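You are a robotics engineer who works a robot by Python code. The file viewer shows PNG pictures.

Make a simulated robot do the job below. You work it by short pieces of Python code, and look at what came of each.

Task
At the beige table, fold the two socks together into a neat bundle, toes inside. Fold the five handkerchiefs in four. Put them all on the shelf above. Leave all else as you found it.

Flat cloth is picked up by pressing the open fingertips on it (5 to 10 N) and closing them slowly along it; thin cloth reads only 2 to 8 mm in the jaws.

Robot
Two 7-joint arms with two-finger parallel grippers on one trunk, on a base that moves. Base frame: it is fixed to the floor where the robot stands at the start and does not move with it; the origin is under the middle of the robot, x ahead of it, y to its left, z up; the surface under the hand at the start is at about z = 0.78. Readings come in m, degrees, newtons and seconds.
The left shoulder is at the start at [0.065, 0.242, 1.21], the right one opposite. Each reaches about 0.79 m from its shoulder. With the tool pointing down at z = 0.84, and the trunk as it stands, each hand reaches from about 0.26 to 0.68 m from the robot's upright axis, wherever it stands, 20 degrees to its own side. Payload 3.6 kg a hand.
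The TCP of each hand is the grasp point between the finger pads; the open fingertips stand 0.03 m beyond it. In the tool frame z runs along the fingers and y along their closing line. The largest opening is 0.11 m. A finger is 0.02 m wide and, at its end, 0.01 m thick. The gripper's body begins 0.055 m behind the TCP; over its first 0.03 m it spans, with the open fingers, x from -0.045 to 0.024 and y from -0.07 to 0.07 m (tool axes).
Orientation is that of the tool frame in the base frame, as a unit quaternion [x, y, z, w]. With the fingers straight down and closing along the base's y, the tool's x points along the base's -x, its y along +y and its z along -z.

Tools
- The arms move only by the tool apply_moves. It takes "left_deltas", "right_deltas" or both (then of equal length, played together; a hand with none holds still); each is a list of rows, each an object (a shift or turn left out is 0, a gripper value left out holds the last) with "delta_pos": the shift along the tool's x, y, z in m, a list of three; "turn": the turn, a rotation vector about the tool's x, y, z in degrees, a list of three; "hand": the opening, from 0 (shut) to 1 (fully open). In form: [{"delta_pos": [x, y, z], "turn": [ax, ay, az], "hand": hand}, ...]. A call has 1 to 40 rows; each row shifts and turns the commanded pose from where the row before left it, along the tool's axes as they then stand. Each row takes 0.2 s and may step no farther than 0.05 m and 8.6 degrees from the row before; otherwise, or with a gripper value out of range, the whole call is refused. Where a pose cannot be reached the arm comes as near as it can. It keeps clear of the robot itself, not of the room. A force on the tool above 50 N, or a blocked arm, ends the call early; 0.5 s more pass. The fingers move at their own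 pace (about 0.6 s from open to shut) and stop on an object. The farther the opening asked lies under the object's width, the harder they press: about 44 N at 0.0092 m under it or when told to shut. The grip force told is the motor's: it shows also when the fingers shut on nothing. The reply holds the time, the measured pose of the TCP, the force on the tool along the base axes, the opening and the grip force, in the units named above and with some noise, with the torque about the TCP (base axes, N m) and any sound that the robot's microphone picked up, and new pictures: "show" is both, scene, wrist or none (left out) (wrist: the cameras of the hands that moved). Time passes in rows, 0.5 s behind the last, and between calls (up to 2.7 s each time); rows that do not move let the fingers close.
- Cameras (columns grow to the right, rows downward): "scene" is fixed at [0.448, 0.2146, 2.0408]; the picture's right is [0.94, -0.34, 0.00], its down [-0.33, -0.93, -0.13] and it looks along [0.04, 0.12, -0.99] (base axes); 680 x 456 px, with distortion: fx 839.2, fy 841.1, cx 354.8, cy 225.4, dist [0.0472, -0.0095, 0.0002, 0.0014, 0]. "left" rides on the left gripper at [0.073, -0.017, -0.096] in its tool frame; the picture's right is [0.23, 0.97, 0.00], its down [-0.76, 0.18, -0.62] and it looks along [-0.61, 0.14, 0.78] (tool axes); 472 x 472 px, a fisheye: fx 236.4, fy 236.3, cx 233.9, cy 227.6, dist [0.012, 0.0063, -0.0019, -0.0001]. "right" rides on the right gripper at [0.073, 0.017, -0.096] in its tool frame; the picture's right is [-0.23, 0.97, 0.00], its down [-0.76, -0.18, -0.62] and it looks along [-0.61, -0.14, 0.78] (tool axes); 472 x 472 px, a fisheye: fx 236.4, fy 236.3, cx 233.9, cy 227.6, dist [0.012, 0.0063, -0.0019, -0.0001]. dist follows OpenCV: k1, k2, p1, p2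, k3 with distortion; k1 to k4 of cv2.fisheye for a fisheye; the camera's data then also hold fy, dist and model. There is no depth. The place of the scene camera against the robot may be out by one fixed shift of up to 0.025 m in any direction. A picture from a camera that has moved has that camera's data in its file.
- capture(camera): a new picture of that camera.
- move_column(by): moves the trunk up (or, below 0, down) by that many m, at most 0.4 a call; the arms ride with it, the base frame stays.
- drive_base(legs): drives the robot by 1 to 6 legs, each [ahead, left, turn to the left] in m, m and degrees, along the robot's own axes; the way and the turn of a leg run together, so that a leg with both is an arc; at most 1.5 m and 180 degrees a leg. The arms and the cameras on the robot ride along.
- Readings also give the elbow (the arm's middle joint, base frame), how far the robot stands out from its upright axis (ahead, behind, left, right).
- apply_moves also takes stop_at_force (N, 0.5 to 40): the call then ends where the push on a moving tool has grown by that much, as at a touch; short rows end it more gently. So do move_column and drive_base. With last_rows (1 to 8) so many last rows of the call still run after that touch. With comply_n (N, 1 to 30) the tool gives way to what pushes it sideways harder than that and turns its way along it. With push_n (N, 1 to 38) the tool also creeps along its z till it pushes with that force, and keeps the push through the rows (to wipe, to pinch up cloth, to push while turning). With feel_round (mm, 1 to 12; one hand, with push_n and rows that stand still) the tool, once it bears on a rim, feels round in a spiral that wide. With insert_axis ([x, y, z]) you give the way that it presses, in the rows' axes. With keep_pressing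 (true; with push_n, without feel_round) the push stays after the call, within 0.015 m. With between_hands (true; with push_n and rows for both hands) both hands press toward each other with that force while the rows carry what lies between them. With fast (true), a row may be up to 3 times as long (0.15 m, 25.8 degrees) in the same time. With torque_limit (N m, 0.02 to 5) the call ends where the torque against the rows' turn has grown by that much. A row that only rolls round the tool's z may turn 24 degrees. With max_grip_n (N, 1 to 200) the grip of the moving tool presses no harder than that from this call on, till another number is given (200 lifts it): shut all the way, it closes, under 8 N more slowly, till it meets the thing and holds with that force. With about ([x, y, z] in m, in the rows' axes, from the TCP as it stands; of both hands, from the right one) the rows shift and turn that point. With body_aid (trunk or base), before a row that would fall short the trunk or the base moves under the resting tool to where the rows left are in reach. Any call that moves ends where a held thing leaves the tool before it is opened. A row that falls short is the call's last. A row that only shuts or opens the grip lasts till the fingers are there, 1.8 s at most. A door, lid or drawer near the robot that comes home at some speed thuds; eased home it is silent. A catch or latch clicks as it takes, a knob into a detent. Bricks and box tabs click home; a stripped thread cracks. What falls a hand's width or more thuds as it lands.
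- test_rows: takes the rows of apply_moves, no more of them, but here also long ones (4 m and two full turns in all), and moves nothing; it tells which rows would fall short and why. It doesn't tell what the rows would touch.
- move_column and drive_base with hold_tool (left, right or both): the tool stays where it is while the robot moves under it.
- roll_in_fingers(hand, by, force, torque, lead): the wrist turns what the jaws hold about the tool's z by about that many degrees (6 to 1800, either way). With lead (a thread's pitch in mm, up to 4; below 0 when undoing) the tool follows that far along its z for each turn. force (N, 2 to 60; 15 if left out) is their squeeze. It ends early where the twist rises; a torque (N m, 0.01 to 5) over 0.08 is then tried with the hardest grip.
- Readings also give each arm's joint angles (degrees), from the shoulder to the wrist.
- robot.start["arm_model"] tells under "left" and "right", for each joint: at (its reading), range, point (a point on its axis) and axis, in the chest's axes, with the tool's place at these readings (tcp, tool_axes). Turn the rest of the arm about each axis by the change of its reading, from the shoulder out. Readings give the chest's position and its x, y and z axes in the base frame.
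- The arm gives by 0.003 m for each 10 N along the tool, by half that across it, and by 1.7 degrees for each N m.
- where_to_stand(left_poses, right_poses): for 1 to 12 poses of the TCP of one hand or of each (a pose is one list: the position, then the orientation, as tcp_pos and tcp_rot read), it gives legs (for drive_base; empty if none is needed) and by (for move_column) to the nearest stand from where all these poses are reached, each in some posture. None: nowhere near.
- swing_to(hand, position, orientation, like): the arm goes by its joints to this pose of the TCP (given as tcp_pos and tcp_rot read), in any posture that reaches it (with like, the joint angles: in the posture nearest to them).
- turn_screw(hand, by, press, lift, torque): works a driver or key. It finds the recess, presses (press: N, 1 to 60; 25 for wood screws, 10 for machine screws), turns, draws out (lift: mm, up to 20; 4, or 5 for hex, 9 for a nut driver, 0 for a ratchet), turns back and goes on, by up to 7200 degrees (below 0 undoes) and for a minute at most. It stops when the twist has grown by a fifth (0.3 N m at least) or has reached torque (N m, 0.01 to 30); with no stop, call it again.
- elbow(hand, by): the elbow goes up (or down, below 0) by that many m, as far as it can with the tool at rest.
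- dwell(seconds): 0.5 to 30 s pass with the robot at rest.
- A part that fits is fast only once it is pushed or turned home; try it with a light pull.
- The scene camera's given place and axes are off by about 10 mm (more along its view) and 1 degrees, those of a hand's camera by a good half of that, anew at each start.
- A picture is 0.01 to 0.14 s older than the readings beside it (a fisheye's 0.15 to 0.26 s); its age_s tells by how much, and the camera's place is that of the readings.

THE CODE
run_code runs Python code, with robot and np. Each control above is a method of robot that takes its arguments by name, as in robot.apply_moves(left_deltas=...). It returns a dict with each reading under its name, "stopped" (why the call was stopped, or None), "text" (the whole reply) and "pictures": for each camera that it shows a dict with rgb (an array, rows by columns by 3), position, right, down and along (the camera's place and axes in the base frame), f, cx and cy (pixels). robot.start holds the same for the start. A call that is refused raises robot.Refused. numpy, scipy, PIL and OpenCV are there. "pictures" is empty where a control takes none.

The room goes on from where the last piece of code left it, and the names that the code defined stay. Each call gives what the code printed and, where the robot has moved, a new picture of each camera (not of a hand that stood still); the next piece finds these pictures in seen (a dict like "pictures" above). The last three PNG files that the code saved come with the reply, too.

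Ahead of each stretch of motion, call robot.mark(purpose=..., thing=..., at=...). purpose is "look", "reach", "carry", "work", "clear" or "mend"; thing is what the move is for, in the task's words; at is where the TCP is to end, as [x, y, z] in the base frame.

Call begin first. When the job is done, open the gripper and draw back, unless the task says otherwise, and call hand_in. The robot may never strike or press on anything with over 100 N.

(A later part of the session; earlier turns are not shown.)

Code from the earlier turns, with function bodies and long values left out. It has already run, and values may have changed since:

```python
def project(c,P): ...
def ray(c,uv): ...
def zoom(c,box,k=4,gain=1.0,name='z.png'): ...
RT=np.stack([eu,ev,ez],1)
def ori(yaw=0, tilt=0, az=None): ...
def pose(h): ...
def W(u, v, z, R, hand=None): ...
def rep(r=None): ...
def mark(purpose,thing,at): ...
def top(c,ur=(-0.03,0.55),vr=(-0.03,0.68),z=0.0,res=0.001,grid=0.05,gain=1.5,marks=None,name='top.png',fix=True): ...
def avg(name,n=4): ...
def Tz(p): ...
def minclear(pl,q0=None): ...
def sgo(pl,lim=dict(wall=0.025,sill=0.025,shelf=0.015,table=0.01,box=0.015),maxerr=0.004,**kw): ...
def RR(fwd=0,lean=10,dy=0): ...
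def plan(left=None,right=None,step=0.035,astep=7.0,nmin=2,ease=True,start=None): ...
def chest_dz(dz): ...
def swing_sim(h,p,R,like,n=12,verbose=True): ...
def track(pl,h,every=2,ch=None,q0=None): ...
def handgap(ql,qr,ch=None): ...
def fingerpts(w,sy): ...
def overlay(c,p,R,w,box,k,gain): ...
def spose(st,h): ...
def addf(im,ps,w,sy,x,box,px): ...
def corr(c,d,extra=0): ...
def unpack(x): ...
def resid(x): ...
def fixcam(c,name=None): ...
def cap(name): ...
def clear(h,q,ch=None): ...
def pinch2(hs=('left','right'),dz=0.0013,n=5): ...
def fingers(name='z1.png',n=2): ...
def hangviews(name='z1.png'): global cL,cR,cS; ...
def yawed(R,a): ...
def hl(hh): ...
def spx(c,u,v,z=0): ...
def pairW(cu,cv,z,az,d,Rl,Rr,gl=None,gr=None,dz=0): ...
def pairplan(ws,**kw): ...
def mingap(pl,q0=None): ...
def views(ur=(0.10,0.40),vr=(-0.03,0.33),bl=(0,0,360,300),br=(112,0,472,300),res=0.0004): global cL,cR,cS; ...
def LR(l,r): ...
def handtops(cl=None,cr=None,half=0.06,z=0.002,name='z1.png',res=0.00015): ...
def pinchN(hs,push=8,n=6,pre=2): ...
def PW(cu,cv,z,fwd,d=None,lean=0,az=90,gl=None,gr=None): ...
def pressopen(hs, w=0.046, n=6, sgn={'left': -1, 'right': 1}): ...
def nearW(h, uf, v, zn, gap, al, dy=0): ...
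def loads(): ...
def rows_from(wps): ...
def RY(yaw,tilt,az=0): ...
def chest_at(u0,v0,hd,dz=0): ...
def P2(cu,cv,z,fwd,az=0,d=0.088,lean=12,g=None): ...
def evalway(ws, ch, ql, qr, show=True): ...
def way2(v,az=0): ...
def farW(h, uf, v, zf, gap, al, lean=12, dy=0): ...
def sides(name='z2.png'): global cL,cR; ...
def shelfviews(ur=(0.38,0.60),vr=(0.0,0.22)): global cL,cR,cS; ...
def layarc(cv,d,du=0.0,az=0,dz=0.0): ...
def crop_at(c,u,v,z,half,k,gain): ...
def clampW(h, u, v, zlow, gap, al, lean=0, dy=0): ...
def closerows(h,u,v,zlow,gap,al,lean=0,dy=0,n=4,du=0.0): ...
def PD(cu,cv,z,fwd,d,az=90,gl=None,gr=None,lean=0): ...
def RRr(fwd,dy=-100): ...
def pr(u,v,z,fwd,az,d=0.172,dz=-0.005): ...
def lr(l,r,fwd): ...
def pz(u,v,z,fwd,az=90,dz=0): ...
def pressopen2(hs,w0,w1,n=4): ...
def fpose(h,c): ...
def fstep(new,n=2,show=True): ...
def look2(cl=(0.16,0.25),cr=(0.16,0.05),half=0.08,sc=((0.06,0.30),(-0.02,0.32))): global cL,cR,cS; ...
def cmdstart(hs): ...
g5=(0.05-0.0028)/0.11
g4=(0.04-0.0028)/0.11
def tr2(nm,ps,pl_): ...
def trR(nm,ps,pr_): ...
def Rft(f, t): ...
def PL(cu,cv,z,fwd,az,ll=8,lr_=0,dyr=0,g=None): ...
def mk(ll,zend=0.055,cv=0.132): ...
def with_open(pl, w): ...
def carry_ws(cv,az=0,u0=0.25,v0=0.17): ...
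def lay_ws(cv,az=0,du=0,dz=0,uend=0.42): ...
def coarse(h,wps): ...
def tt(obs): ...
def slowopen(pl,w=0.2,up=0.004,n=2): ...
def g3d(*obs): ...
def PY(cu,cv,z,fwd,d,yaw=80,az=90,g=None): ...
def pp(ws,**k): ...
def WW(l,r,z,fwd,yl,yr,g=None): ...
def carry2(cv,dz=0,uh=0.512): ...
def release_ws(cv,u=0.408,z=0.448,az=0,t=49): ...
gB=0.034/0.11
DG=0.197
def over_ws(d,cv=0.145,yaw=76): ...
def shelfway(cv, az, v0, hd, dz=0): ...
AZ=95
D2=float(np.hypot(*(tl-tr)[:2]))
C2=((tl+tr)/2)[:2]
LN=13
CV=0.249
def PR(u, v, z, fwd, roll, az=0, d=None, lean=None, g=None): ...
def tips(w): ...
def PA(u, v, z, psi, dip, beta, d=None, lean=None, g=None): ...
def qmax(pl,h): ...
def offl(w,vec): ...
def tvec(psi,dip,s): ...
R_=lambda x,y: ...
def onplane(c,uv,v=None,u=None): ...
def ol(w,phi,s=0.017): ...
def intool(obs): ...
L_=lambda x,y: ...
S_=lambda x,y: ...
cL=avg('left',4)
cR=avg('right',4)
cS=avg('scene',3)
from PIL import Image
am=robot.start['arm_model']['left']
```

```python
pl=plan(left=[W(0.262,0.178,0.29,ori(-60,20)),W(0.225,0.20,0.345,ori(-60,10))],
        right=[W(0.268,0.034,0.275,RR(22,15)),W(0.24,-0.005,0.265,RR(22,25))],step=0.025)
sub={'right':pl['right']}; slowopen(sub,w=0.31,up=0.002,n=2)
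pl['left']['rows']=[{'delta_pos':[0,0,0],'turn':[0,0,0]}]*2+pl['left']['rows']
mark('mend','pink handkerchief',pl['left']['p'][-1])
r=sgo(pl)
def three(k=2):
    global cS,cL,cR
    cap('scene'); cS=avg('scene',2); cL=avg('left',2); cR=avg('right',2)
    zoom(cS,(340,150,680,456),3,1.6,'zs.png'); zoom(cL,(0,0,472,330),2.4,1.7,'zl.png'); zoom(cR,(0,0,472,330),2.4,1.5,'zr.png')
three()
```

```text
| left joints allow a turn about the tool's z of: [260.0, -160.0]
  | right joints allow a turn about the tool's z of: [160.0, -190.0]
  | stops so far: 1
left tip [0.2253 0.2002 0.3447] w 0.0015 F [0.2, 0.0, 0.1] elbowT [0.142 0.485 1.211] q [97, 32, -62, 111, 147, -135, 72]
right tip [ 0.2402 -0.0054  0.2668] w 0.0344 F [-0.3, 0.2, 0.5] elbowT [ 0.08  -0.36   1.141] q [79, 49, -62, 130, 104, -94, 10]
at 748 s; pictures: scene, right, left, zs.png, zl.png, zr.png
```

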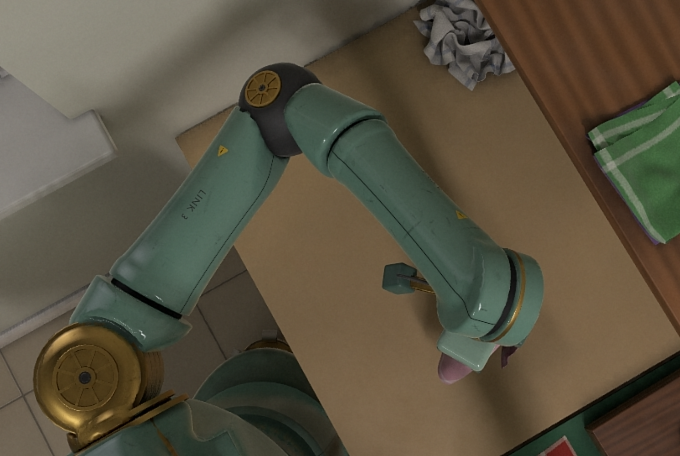

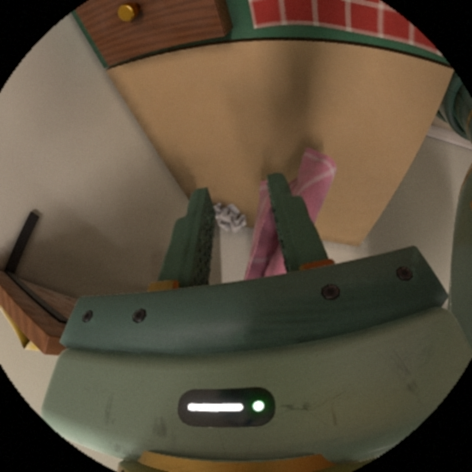

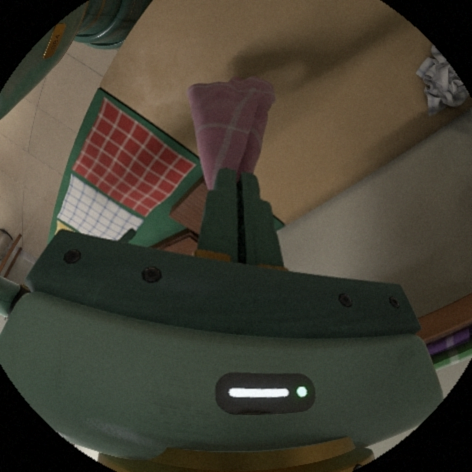

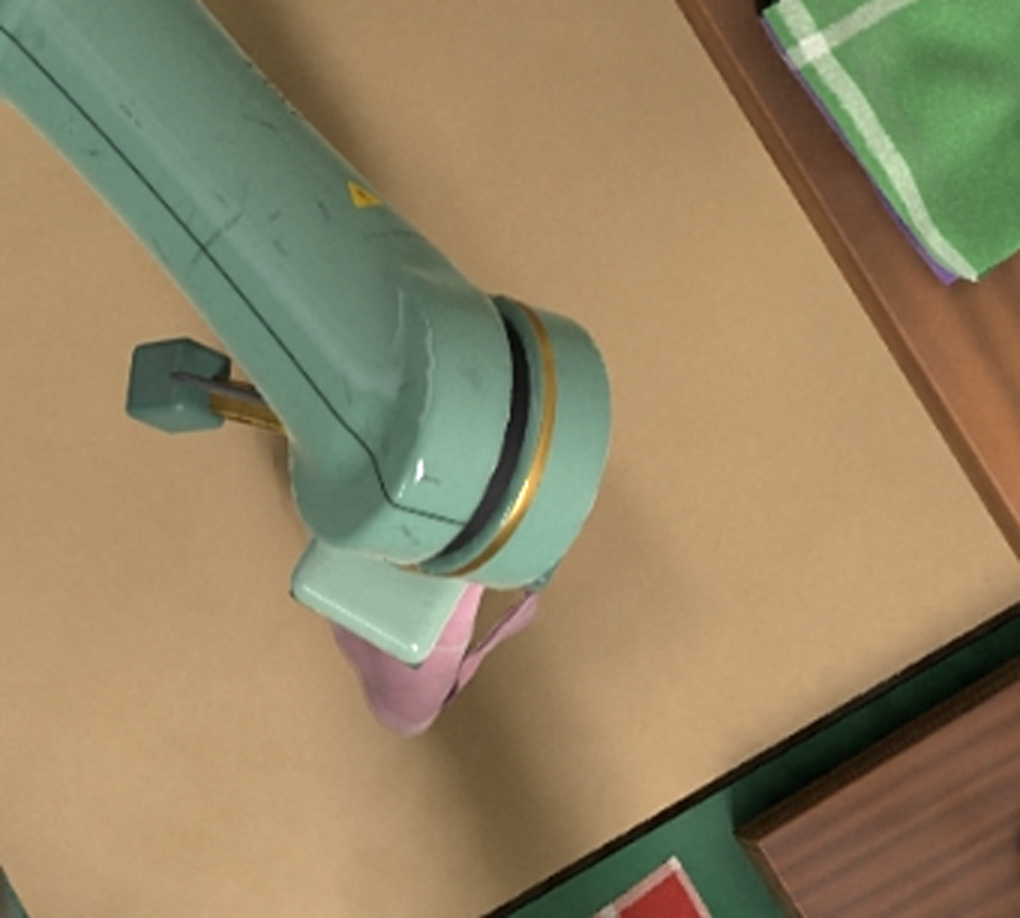

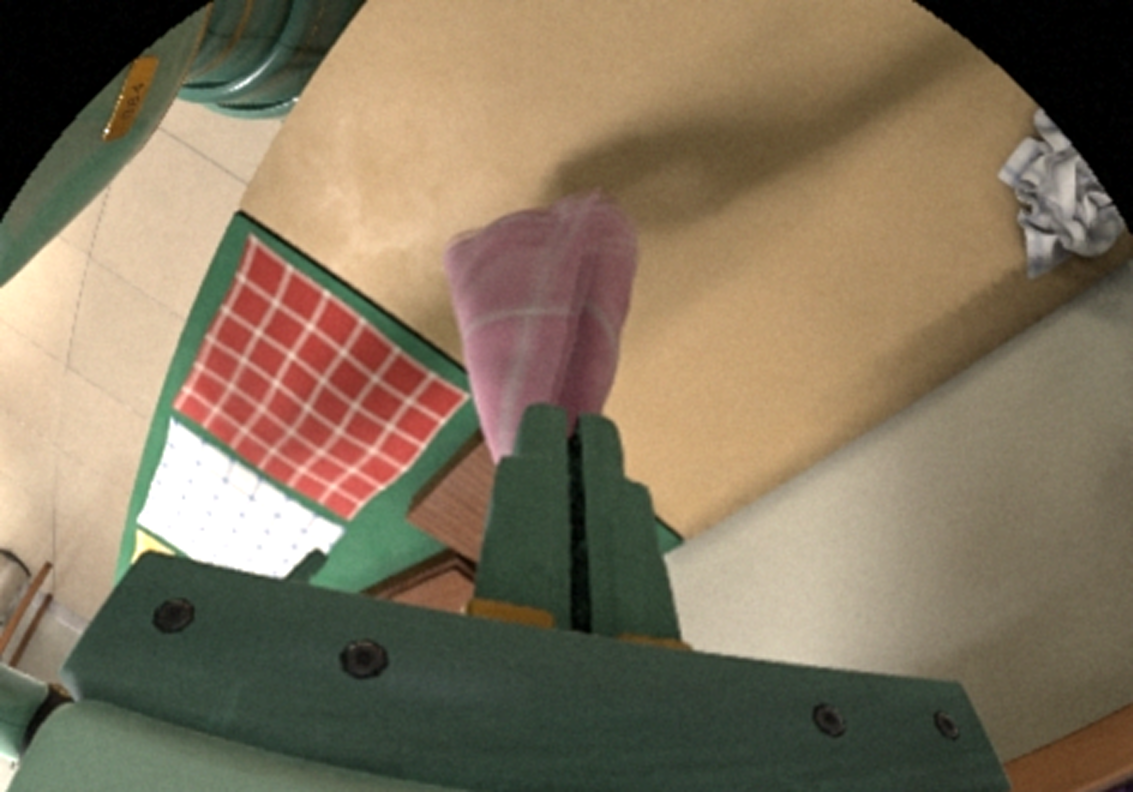

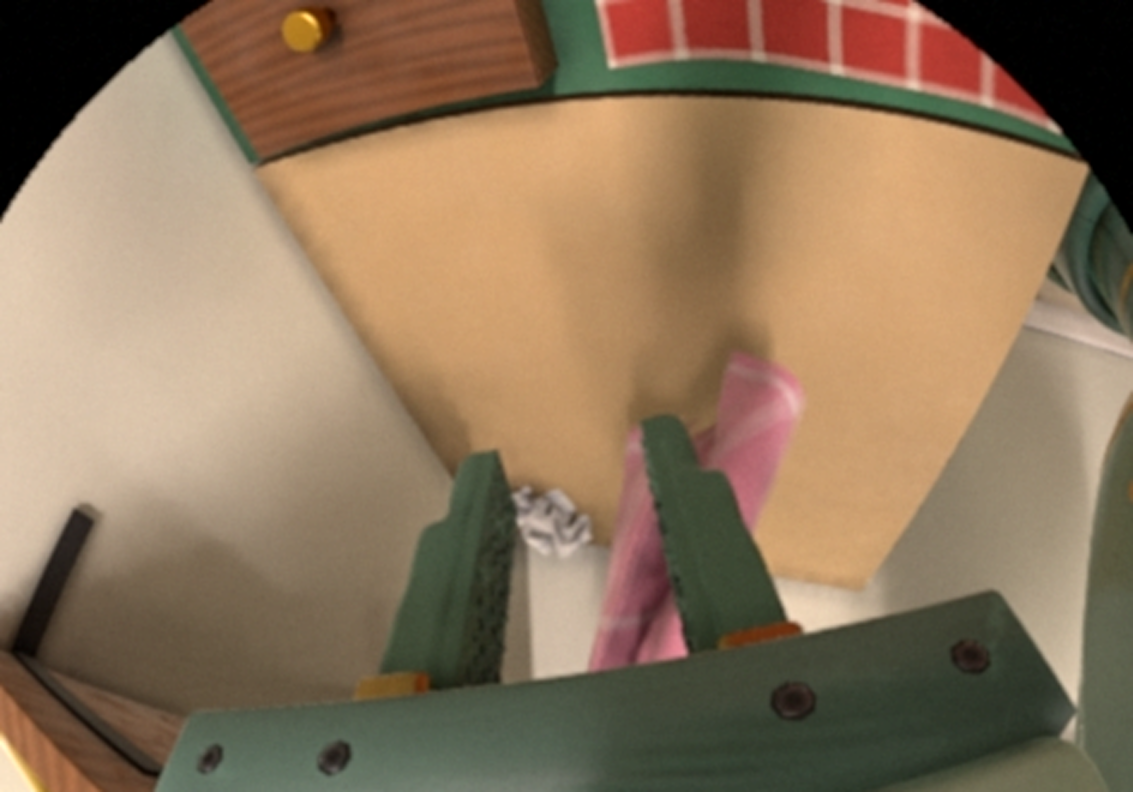

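```python
cL=avg('left',5); cR=avg('right',5); cS=avg('scene',4)
zoom(cL,(170,55,300,200),7,2.0,'zl.png'); zoom(cR,(225,130,355,290),6.5,1.5,'zr.png'); zoom(cS,(425,325,535,395),9,2.2,'zs.png')
print(Tz(cL['position']),Tz(cR['position']))
```

```text
[0.16861696 0.26906479 0.45942364] [ 0.19640684 -0.12480596  0.33970318]
at 751 s; pictures: zl.png, zr.png, zs.png
```

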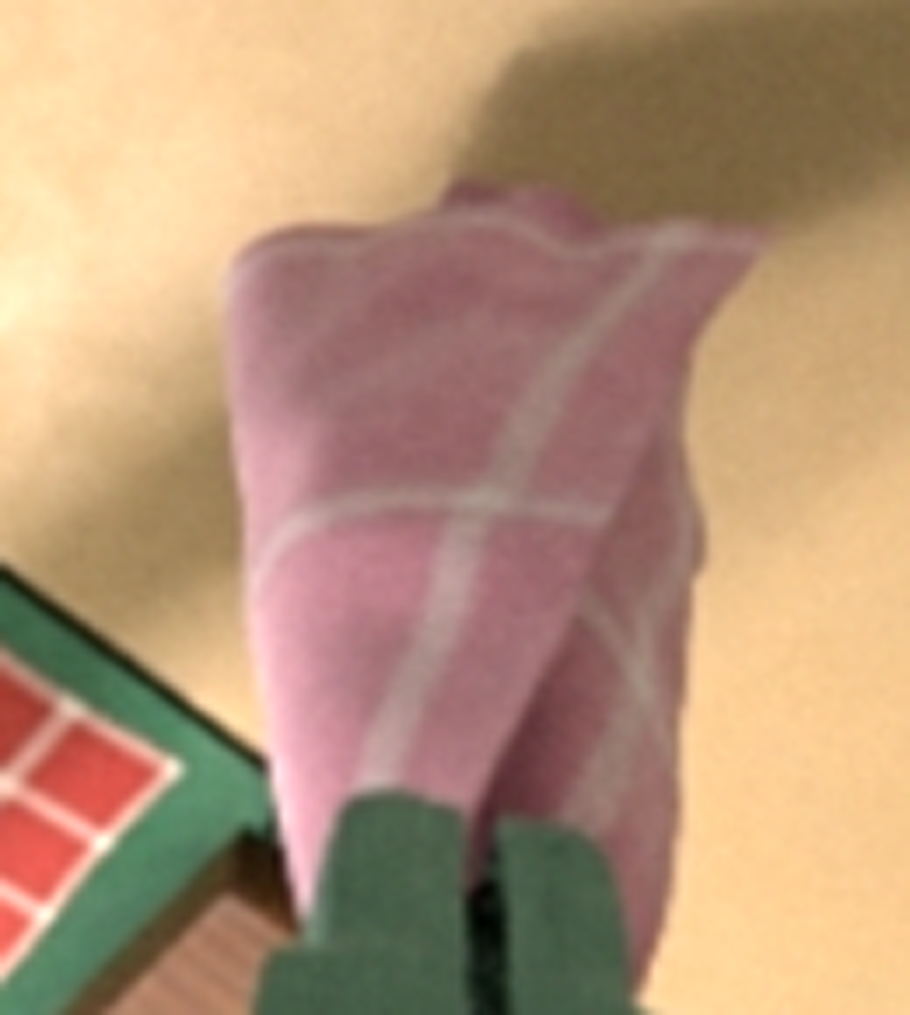

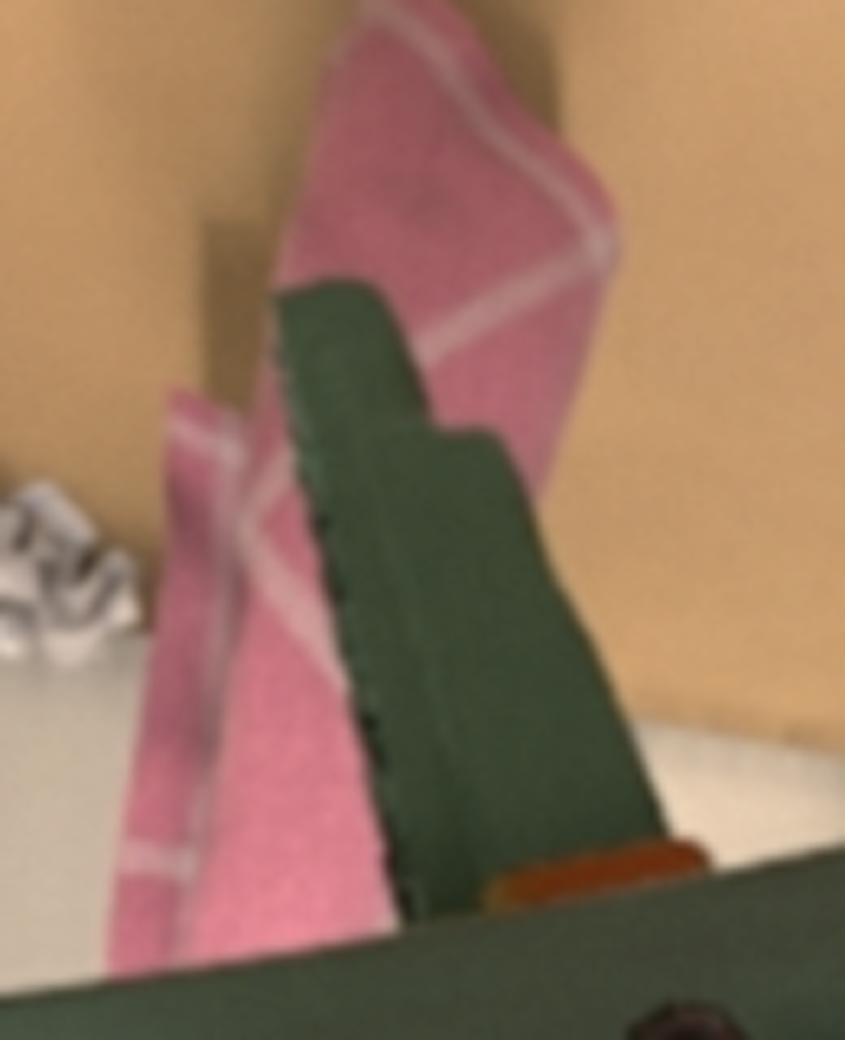

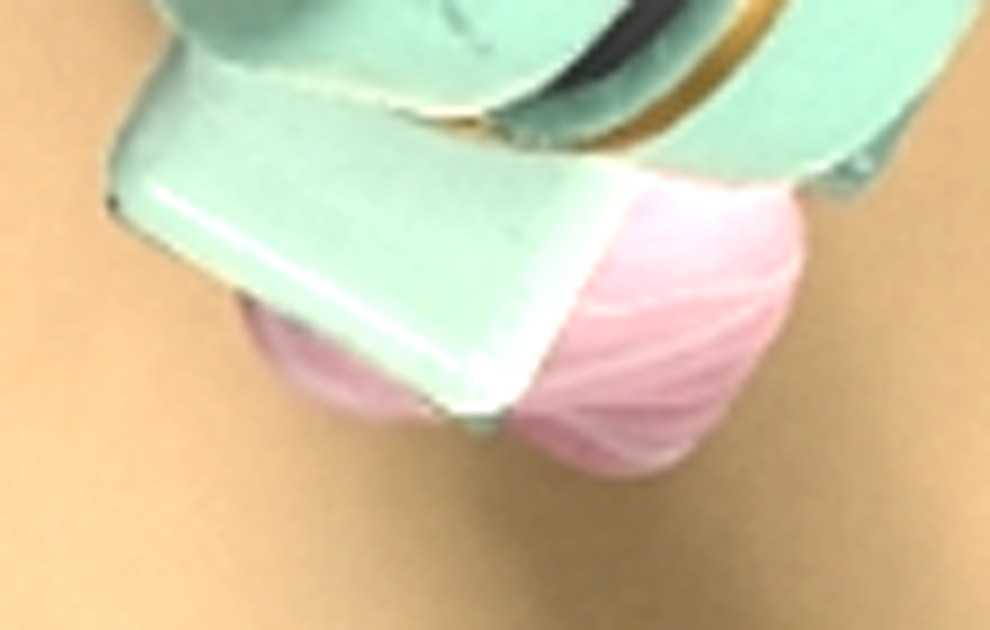

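```python
a=cap('right'); b=cap('right'); print(np.abs(a['rgb'].astype(float)-b['rgb'])[120:290,225:355].mean(), np.abs(a['rgb'].astype(float)-b['rgb'])[120:290,25:155].mean())
cL=avg('left',4); cR=avg('right',4); cS=avg('scene',3)
zoom(cL,(170,55,300,200),7,2.0,'zl.png'); zoom(cR,(225,110,365,290),6,1.5,'zr.png'); zoom(cS,(425,325,535,395),9,1.7,'zs.png')
```

```text
6.545233785822021 7.3021266968325795
at 752 s; pictures: zl.png, zr.png, zs.png
```

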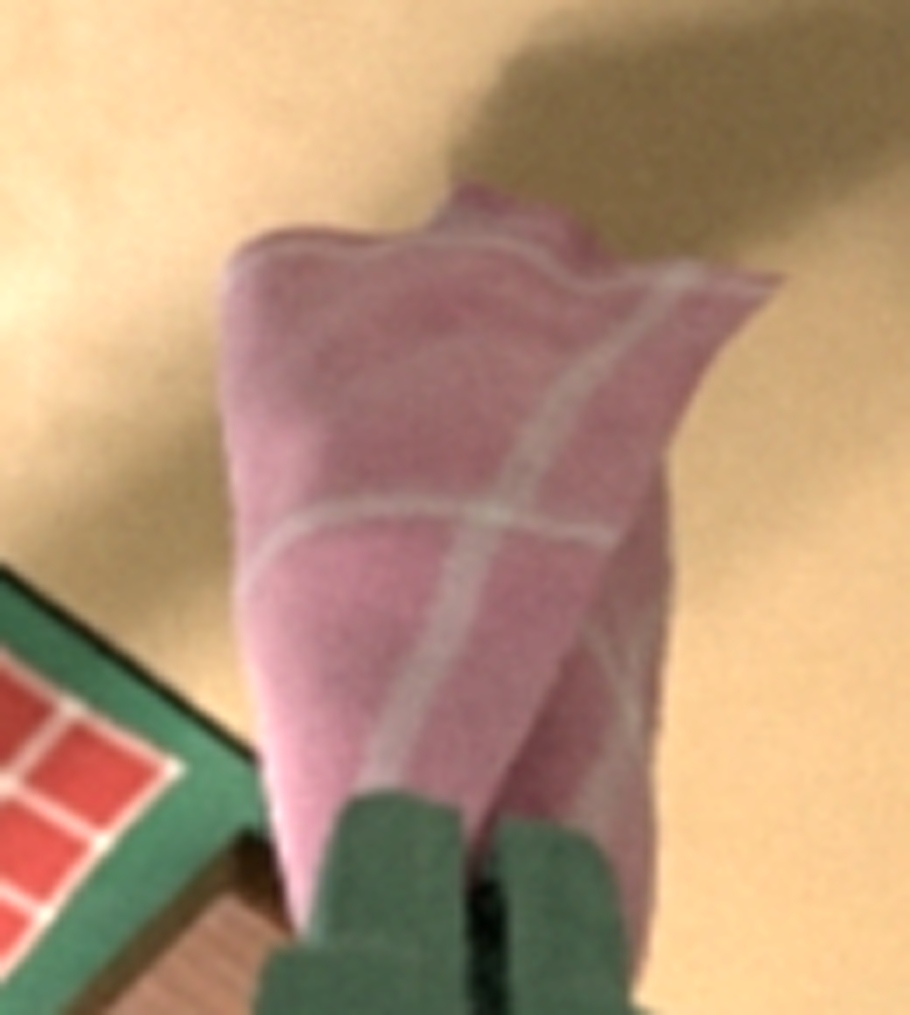

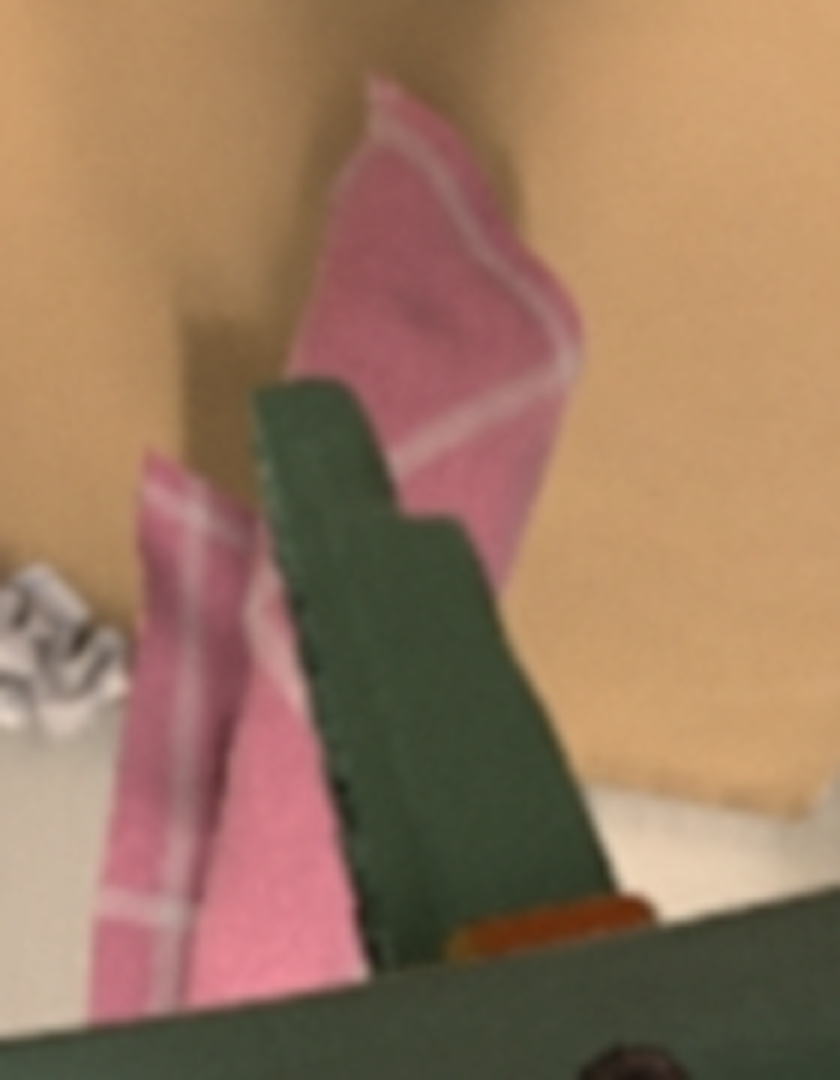

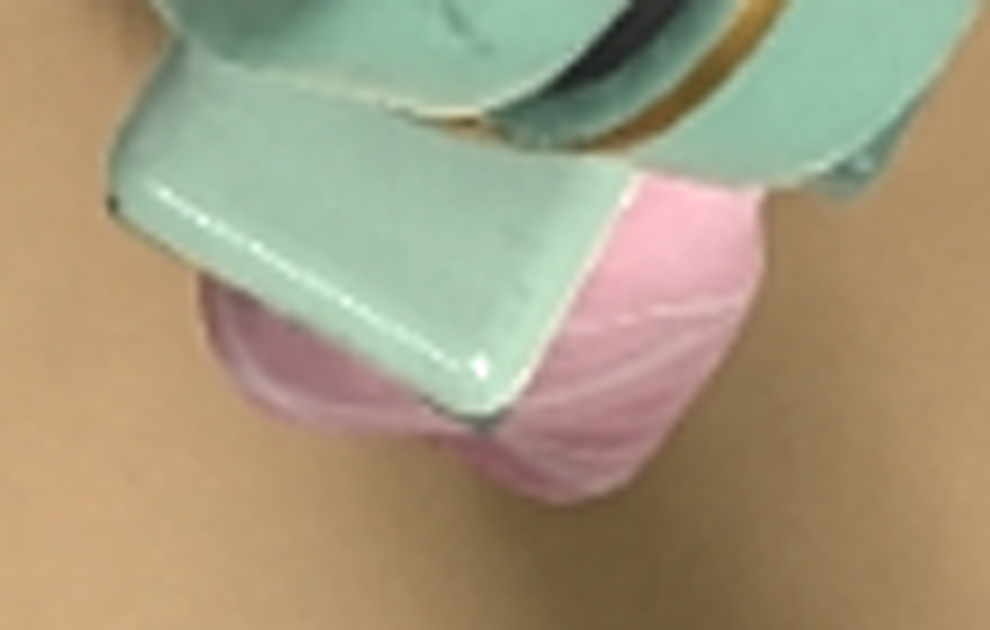

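```python
fl=lambda x,y:np.array([170+x/7-0.43,55+y/7-0.43]); fr=lambda x,y:np.array([225+x/6-0.42,110+y/6-0.42])
print('A',tt([(cL,fl(785,280)),(cR,fr(147,450))]))
print('A stripe x',tt([(cL,fl(680,275)),(cR,fr(195,515))]))
print('A mid edge',tt([(cL,fl(617,540)),(cR,fr(98,900))]))
print('A mid x',tt([(cL,fl(492,515)),(cR,fr(175,910))]))
print('low',tt([(cL,fl(462,180)),(cR,fr(372,70))]))
print('flute',tt([(cL,fl(228,275)),(cR,fr(580,350))]))
```

```text
A (array([0.2949, 0.2294, 0.0941]), array([0.0175, 0.0175]))
A stripe x (array([0.2712, 0.2175, 0.1232]), array([0.0175, 0.0175]))
A mid edge (array([0.2638, 0.2003, 0.2439]), array([0.0177, 0.0177]))
A mid x (array([0.2454, 0.1927, 0.2462]), array([0.0151, 0.0151]))
low (array([ 0.2428,  0.1734, -0.026 ]), array([0.016, 0.016]))
flute (array([0.1877, 0.1503, 0.1037]), array([0.0013, 0.0013]))
at 752 s; pictures: none, as the robot has not moved
```

```python
def atz(c,uv,z):
    r=RT.T@ray(c,uv)[0]; o=Tz(c['position']); k=(z-o[2])/r[2]; return (o+k*r).round(3)
for z in (0.10,0.115,0.13):
    print(z,'L A',atz(cL,fl(785,280),z),'R B',atz(cR,fr(147,450),z))
for z in (0.01,0.02,0.035):
    print(z,'L low',atz(cL,fl(462,180),z),'R low',atz(cR,fr(372,70),z))
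for z in (0.21,0.225,0.24):
    print(z,'L mid',atz(cL,fl(617,540),z),'R mid',atz(cR,fr(98,900),z))
# the left fingertip as seen by the scene camera and the right fingertips as seen by the left camera
pr,Rr=pose('right'); print(project(cL,(pr+0.03*Rr[:,2])[None]))
zoom(cL,(60,180,200,260),7,2.0,'zl.png'); zoom(cL,(120,0,380,200),4,1.7,'z1.png')
```

```text
0.1 L A [0.275 0.232 0.1  ] R B [0.311 0.226 0.1  ]
0.115 L A [0.271 0.234 0.115] R B [0.304 0.204 0.115]
0.13 L A [0.266 0.235 0.13 ] R B [0.297 0.182 0.13 ]
0.01 L low [0.222 0.182 0.01 ] R low [0.253 0.145 0.01 ]
0.02 L low [0.221 0.184 0.02 ] R low [0.251 0.137 0.02 ]
0.035 L low [0.219 0.187 0.035] R low [0.249 0.124 0.035]
0.21 L mid [0.257 0.195 0.21 ] R mid [0.318 0.344 0.21 ]
0.225 L mid [0.252 0.199 0.225] R mid [0.304 0.29  0.225]
0.24 L mid [0.247 0.204 0.24 ] R mid [0.29  0.236 0.24 ]
[[145.40969871 240.23621758]]
at 752 s; pictures: zl.png, z1.png
```

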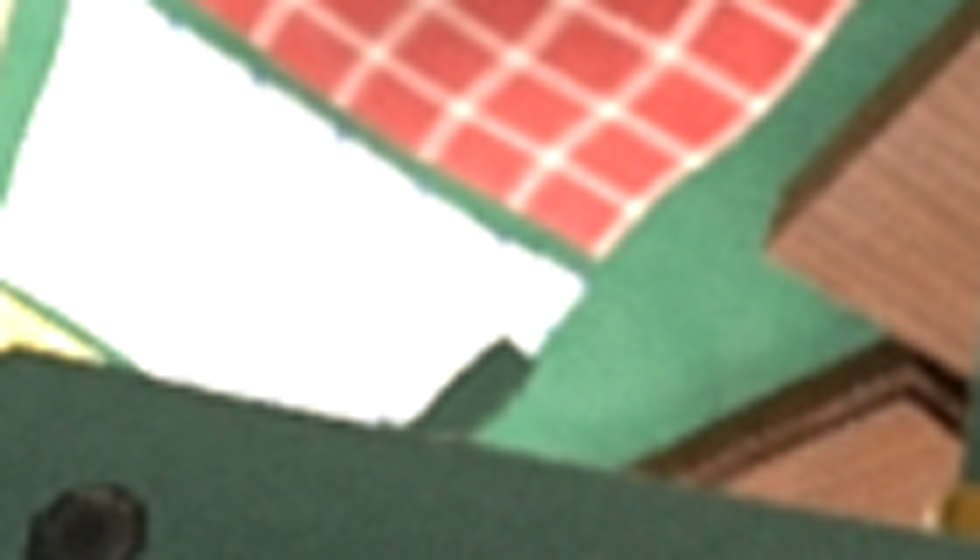

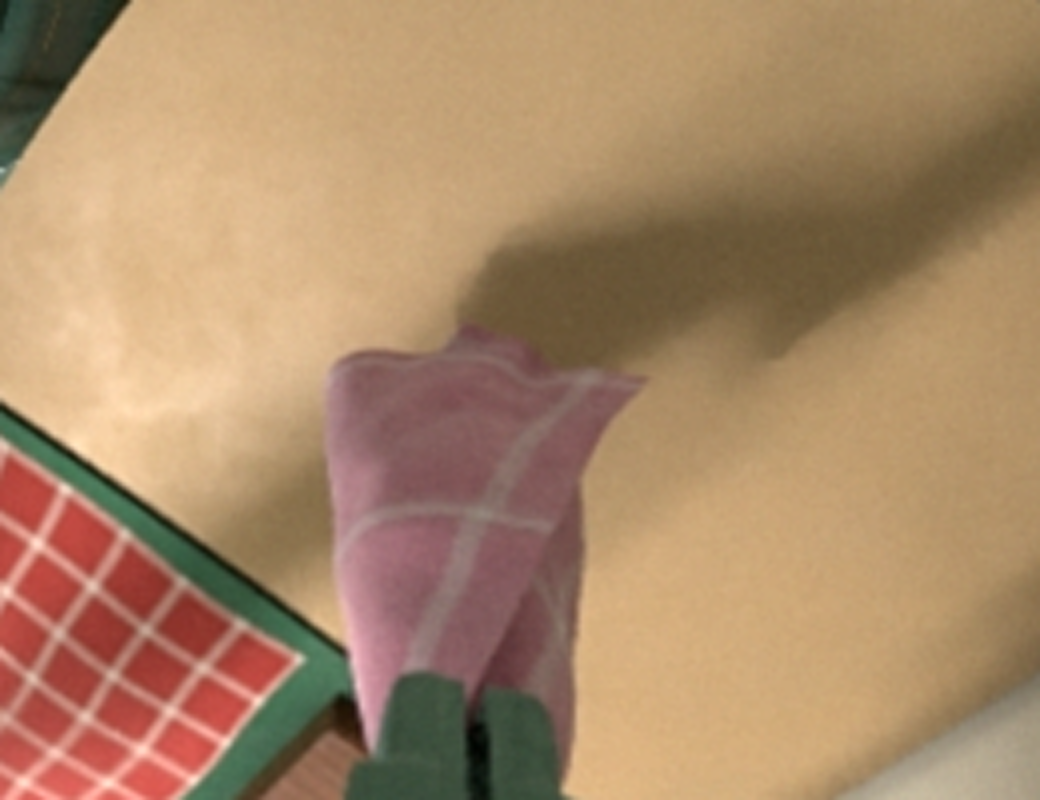

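```python
a=top(cL,(-0.05,0.62),(-0.1,0.68),res=0.001,grid=0.05,gain=1.5,name=None,fix=False); b=top(cR,(-0.05,0.62),(-0.1,0.68),res=0.001,grid=0.05,gain=1.4,name=None,fix=False)
Image.fromarray(np.hstack([a,b])).save('z1.png')
ims=[];ims2=[]
for i in range(4):
    r=robot.capture(camera='right'); ims.append(zoom(r['pictures']['right'],(225,110,365,290),2.5,1.5,None)); t=r.get('time')
    r=robot.capture(camera='left'); ims2.append(zoom(r['pictures']['left'],(170,55,310,200),2.5,1.8,None)); print(t,r.get('time'))
Image.fromarray(np.vstack([np.hstack(ims),np.hstack(ims2)])).save('z2.png')
```

```text
None None
None None
None None
None None
at 752 s; pictures: z1.png, z2.png
```

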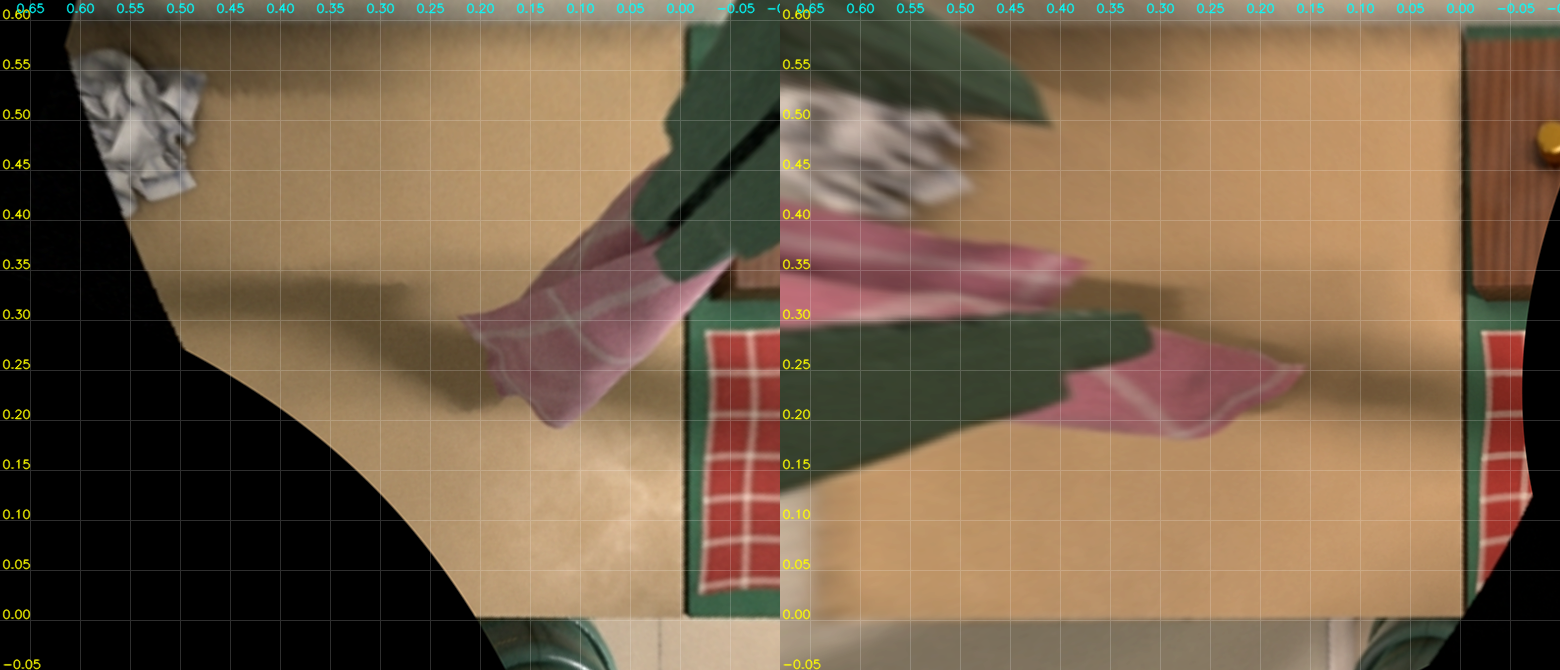

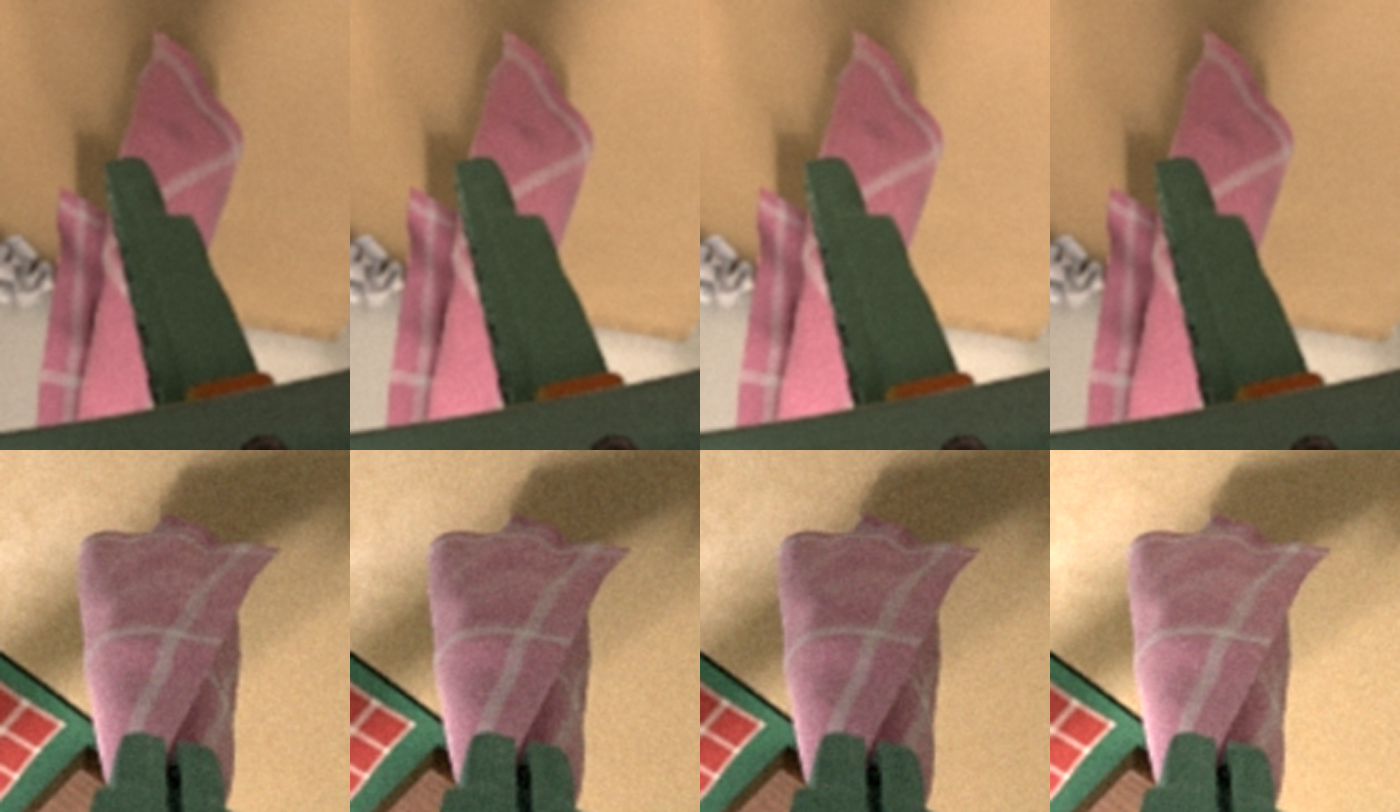

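```python
for yl,tl in ((-140,5),(-150,0)):
  for ln in (70,80):
    pl=plan(left=[W(0.215,0.215,0.352,ori(-100,8)),W(0.205,0.23,0.36,ori(yl,tl))],
        right=[W(0.21,0.03,0.21,ori(90,(25+ln)/2),0.36),W(0.175,0.075,0.165,ori(90,ln),0.36)],step=0.025,astep=6)
    print(yl,ln,minclear(pl),mingap(pl),len(pl['left']['rows']),len(pl['right']['rows']))
track(pl,'left',every=4); track(pl,'right',every=4)
```

```text
-140 70 ({'wall': (0.085, 'upper', 'left'), 'sill': (0.173, 'upper', 'left'), 'shelf': (0.066, 'body', 'left'), 'box': (0.143, 'body', 'right'), 'table': (0.111, 'cam', 'right')}, np.float64(0.00016814248102740582)) (0.164, 'body', 'body') 15 15
-140 80 ({'wall': (0.085, 'upper', 'left'), 'sill': (0.173, 'upper', 'left'), 'shelf': (0.066, 'body', 'left'), 'box': (0.128, 'body', 'right'), 'table': (0.085, 'cam', 'right')}, np.float64(0.00016814248102740582)) (0.164, 'body', 'body') 15 15
-150 70 ({'wall': (0.091, 'upper', 'left'), 'sill': (0.173, 'upper', 'left'), 'shelf': (0.066, 'body', 'left'), 'box': (0.143, 'body', 'right'), 'table': (0.111, 'cam', 'right')}, np.float64(0.00016709169549609915)) (0.164, 'body', 'body') 17 17
-150 80 ({'wall': (0.091, 'upper', 'left'), 'sill': (0.173, 'upper', 'left'), 'shelf': (0.066, 'body', 'left'), 'box': (0.128, 'body', 'right'), 'table': (0.085, 'cam', 'right')}, np.float64(0.00016709169549609915)) (0.164, 'body', 'body') 17 17
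0 [  97.   31.  -62.  111.  147. -135.   71.] [0.143 0.484 1.211] 0.176 0.096 0.0
4 [  95.   31.  -59.  110.  154. -141.   56.] [0.143 0.484 1.202] 0.173 0.096 0.0
8 [  95.   31.  -57.  108.  163. -150.   40.] [0.145 0.481 1.2  ] 0.174 0.099 0.0
12 [ 101.   32.  -64.  108.  163. -145.   13.] [0.14  0.487 1.228] 0.182 0.093 0.0001
16 [ 105.   33.  -69.  109.  163. -144.   -9.] [0.137 0.489 1.248] 0.189 0.091 0.0001
0 [ 79.  49. -62. 130. 104. -94.  10.] [ 0.08  -0.36   1.141] 0.617 0.65 0.0
4 [ 66.  52. -56. 124. 110. -79.  -5.] [ 0.054 -0.37   1.103] 0.611 0.635 0.0
8 [ 54.  51. -53. 119. 118. -69. -20.] [ 0.033 -0.367  1.065] 0.588 0.616 0.0
12 [ 41.  48. -49. 116. 123. -60. -36.] [ 0.004 -0.359  1.025] 0.564 0.596 0.0
16 [ 28.  43. -43. 114. 128. -54. -56.] [-0.034 -0.34   0.981] 0.54 0.577 0.0
at 752 s; pictures: none, as the robot has not moved
```

```python
pl=plan(left=[W(0.215,0.215,0.352,ori(-100,10,-60)),W(0.205,0.23,0.36,ori(-145,10,-60))],
        right=[W(0.21,0.03,0.21,ori(90,50),0.36),W(0.178,0.07,0.165,ori(90,75),0.36)],step=0.025,astep=5.5)
print(minclear(pl),mingap(pl)); track(pl,'left',every=6)
mark('reach','pink handkerchief',pl['right']['p'][-1])
r=sgo(pl)
```

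```text
({'wall': (0.086, 'upper', 'left'), 'sill': (0.163, 'upper', 'left'), 'shelf': (0.066, 'body', 'left'), 'box': (0.134, 'body', 'right'), 'table': (0.098, 'cam', 'right')}, np.float64(0.0001533650261909805)) (0.164, 'body', 'body')
0 [  97.   31.  -62.  111.  147. -135.   71.] [0.143 0.484 1.211] 0.176 0.096 0.0
6 [  94.   31.  -56.  113.  153. -144.   50.] [0.143 0.485 1.197] 0.17 0.095 0.0001
12 [  91.   31.  -51.  115.  162. -155.   27.] [0.142 0.486 1.185] 0.165 0.094 0.0001
  | left joints allow a turn about the tool's z of: [170.0, -250.0]
  | right joints allow a turn about the tool's z of: [260.0, -140.0]
  | stops so far: 1
left tip [0.2048 0.2297 0.3597] w 0.0015 F [0.1, 0.2, -0.1] elbowT [0.124 0.515 1.228] q [101, 38, -62, 117, 152, -134, -14]
right tip [0.1781 0.0699 0.1655] w 0.0404 F [0.0, 0.1, 1.0] elbowT [-0.028 -0.346  0.99 ] q [30, 45, -44, 115, 124, -54, -51]
at 756 s; pictures: scene, right, left
```

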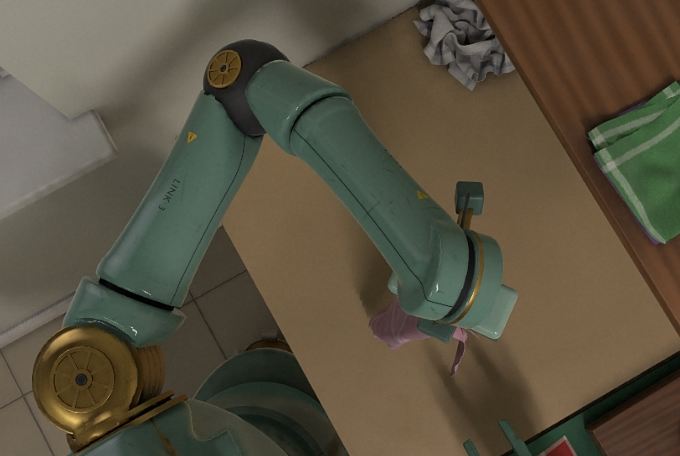

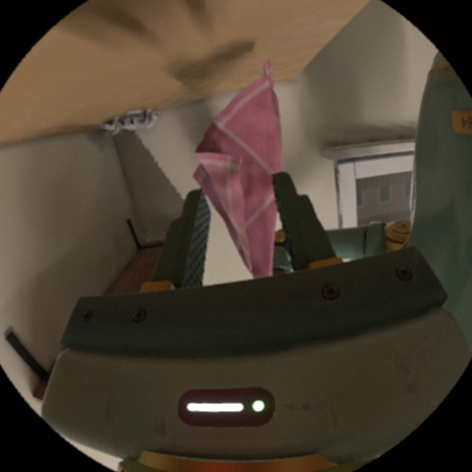

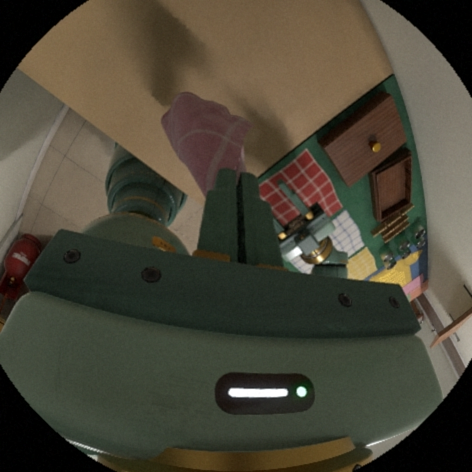

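```python
cL=avg('left',4); cR=avg('right',4); cS=avg('scene',3)
zoom(cL,(130,20,340,220),5,2.0,'zl.png'); zoom(cR,(130,40,350,280),4.5,1.5,'zr.png'); zoom(cS,(360,270,560,420),5,1.7,'zs.png')
print(Tz(cL['position']),Tz(cR['position']))
```

```text
[0.23827441 0.29951777 0.48278033] [ 0.16435646 -0.07125859  0.1277259 ]
at 759 s; pictures: zl.png, zr.png, zs.png
```

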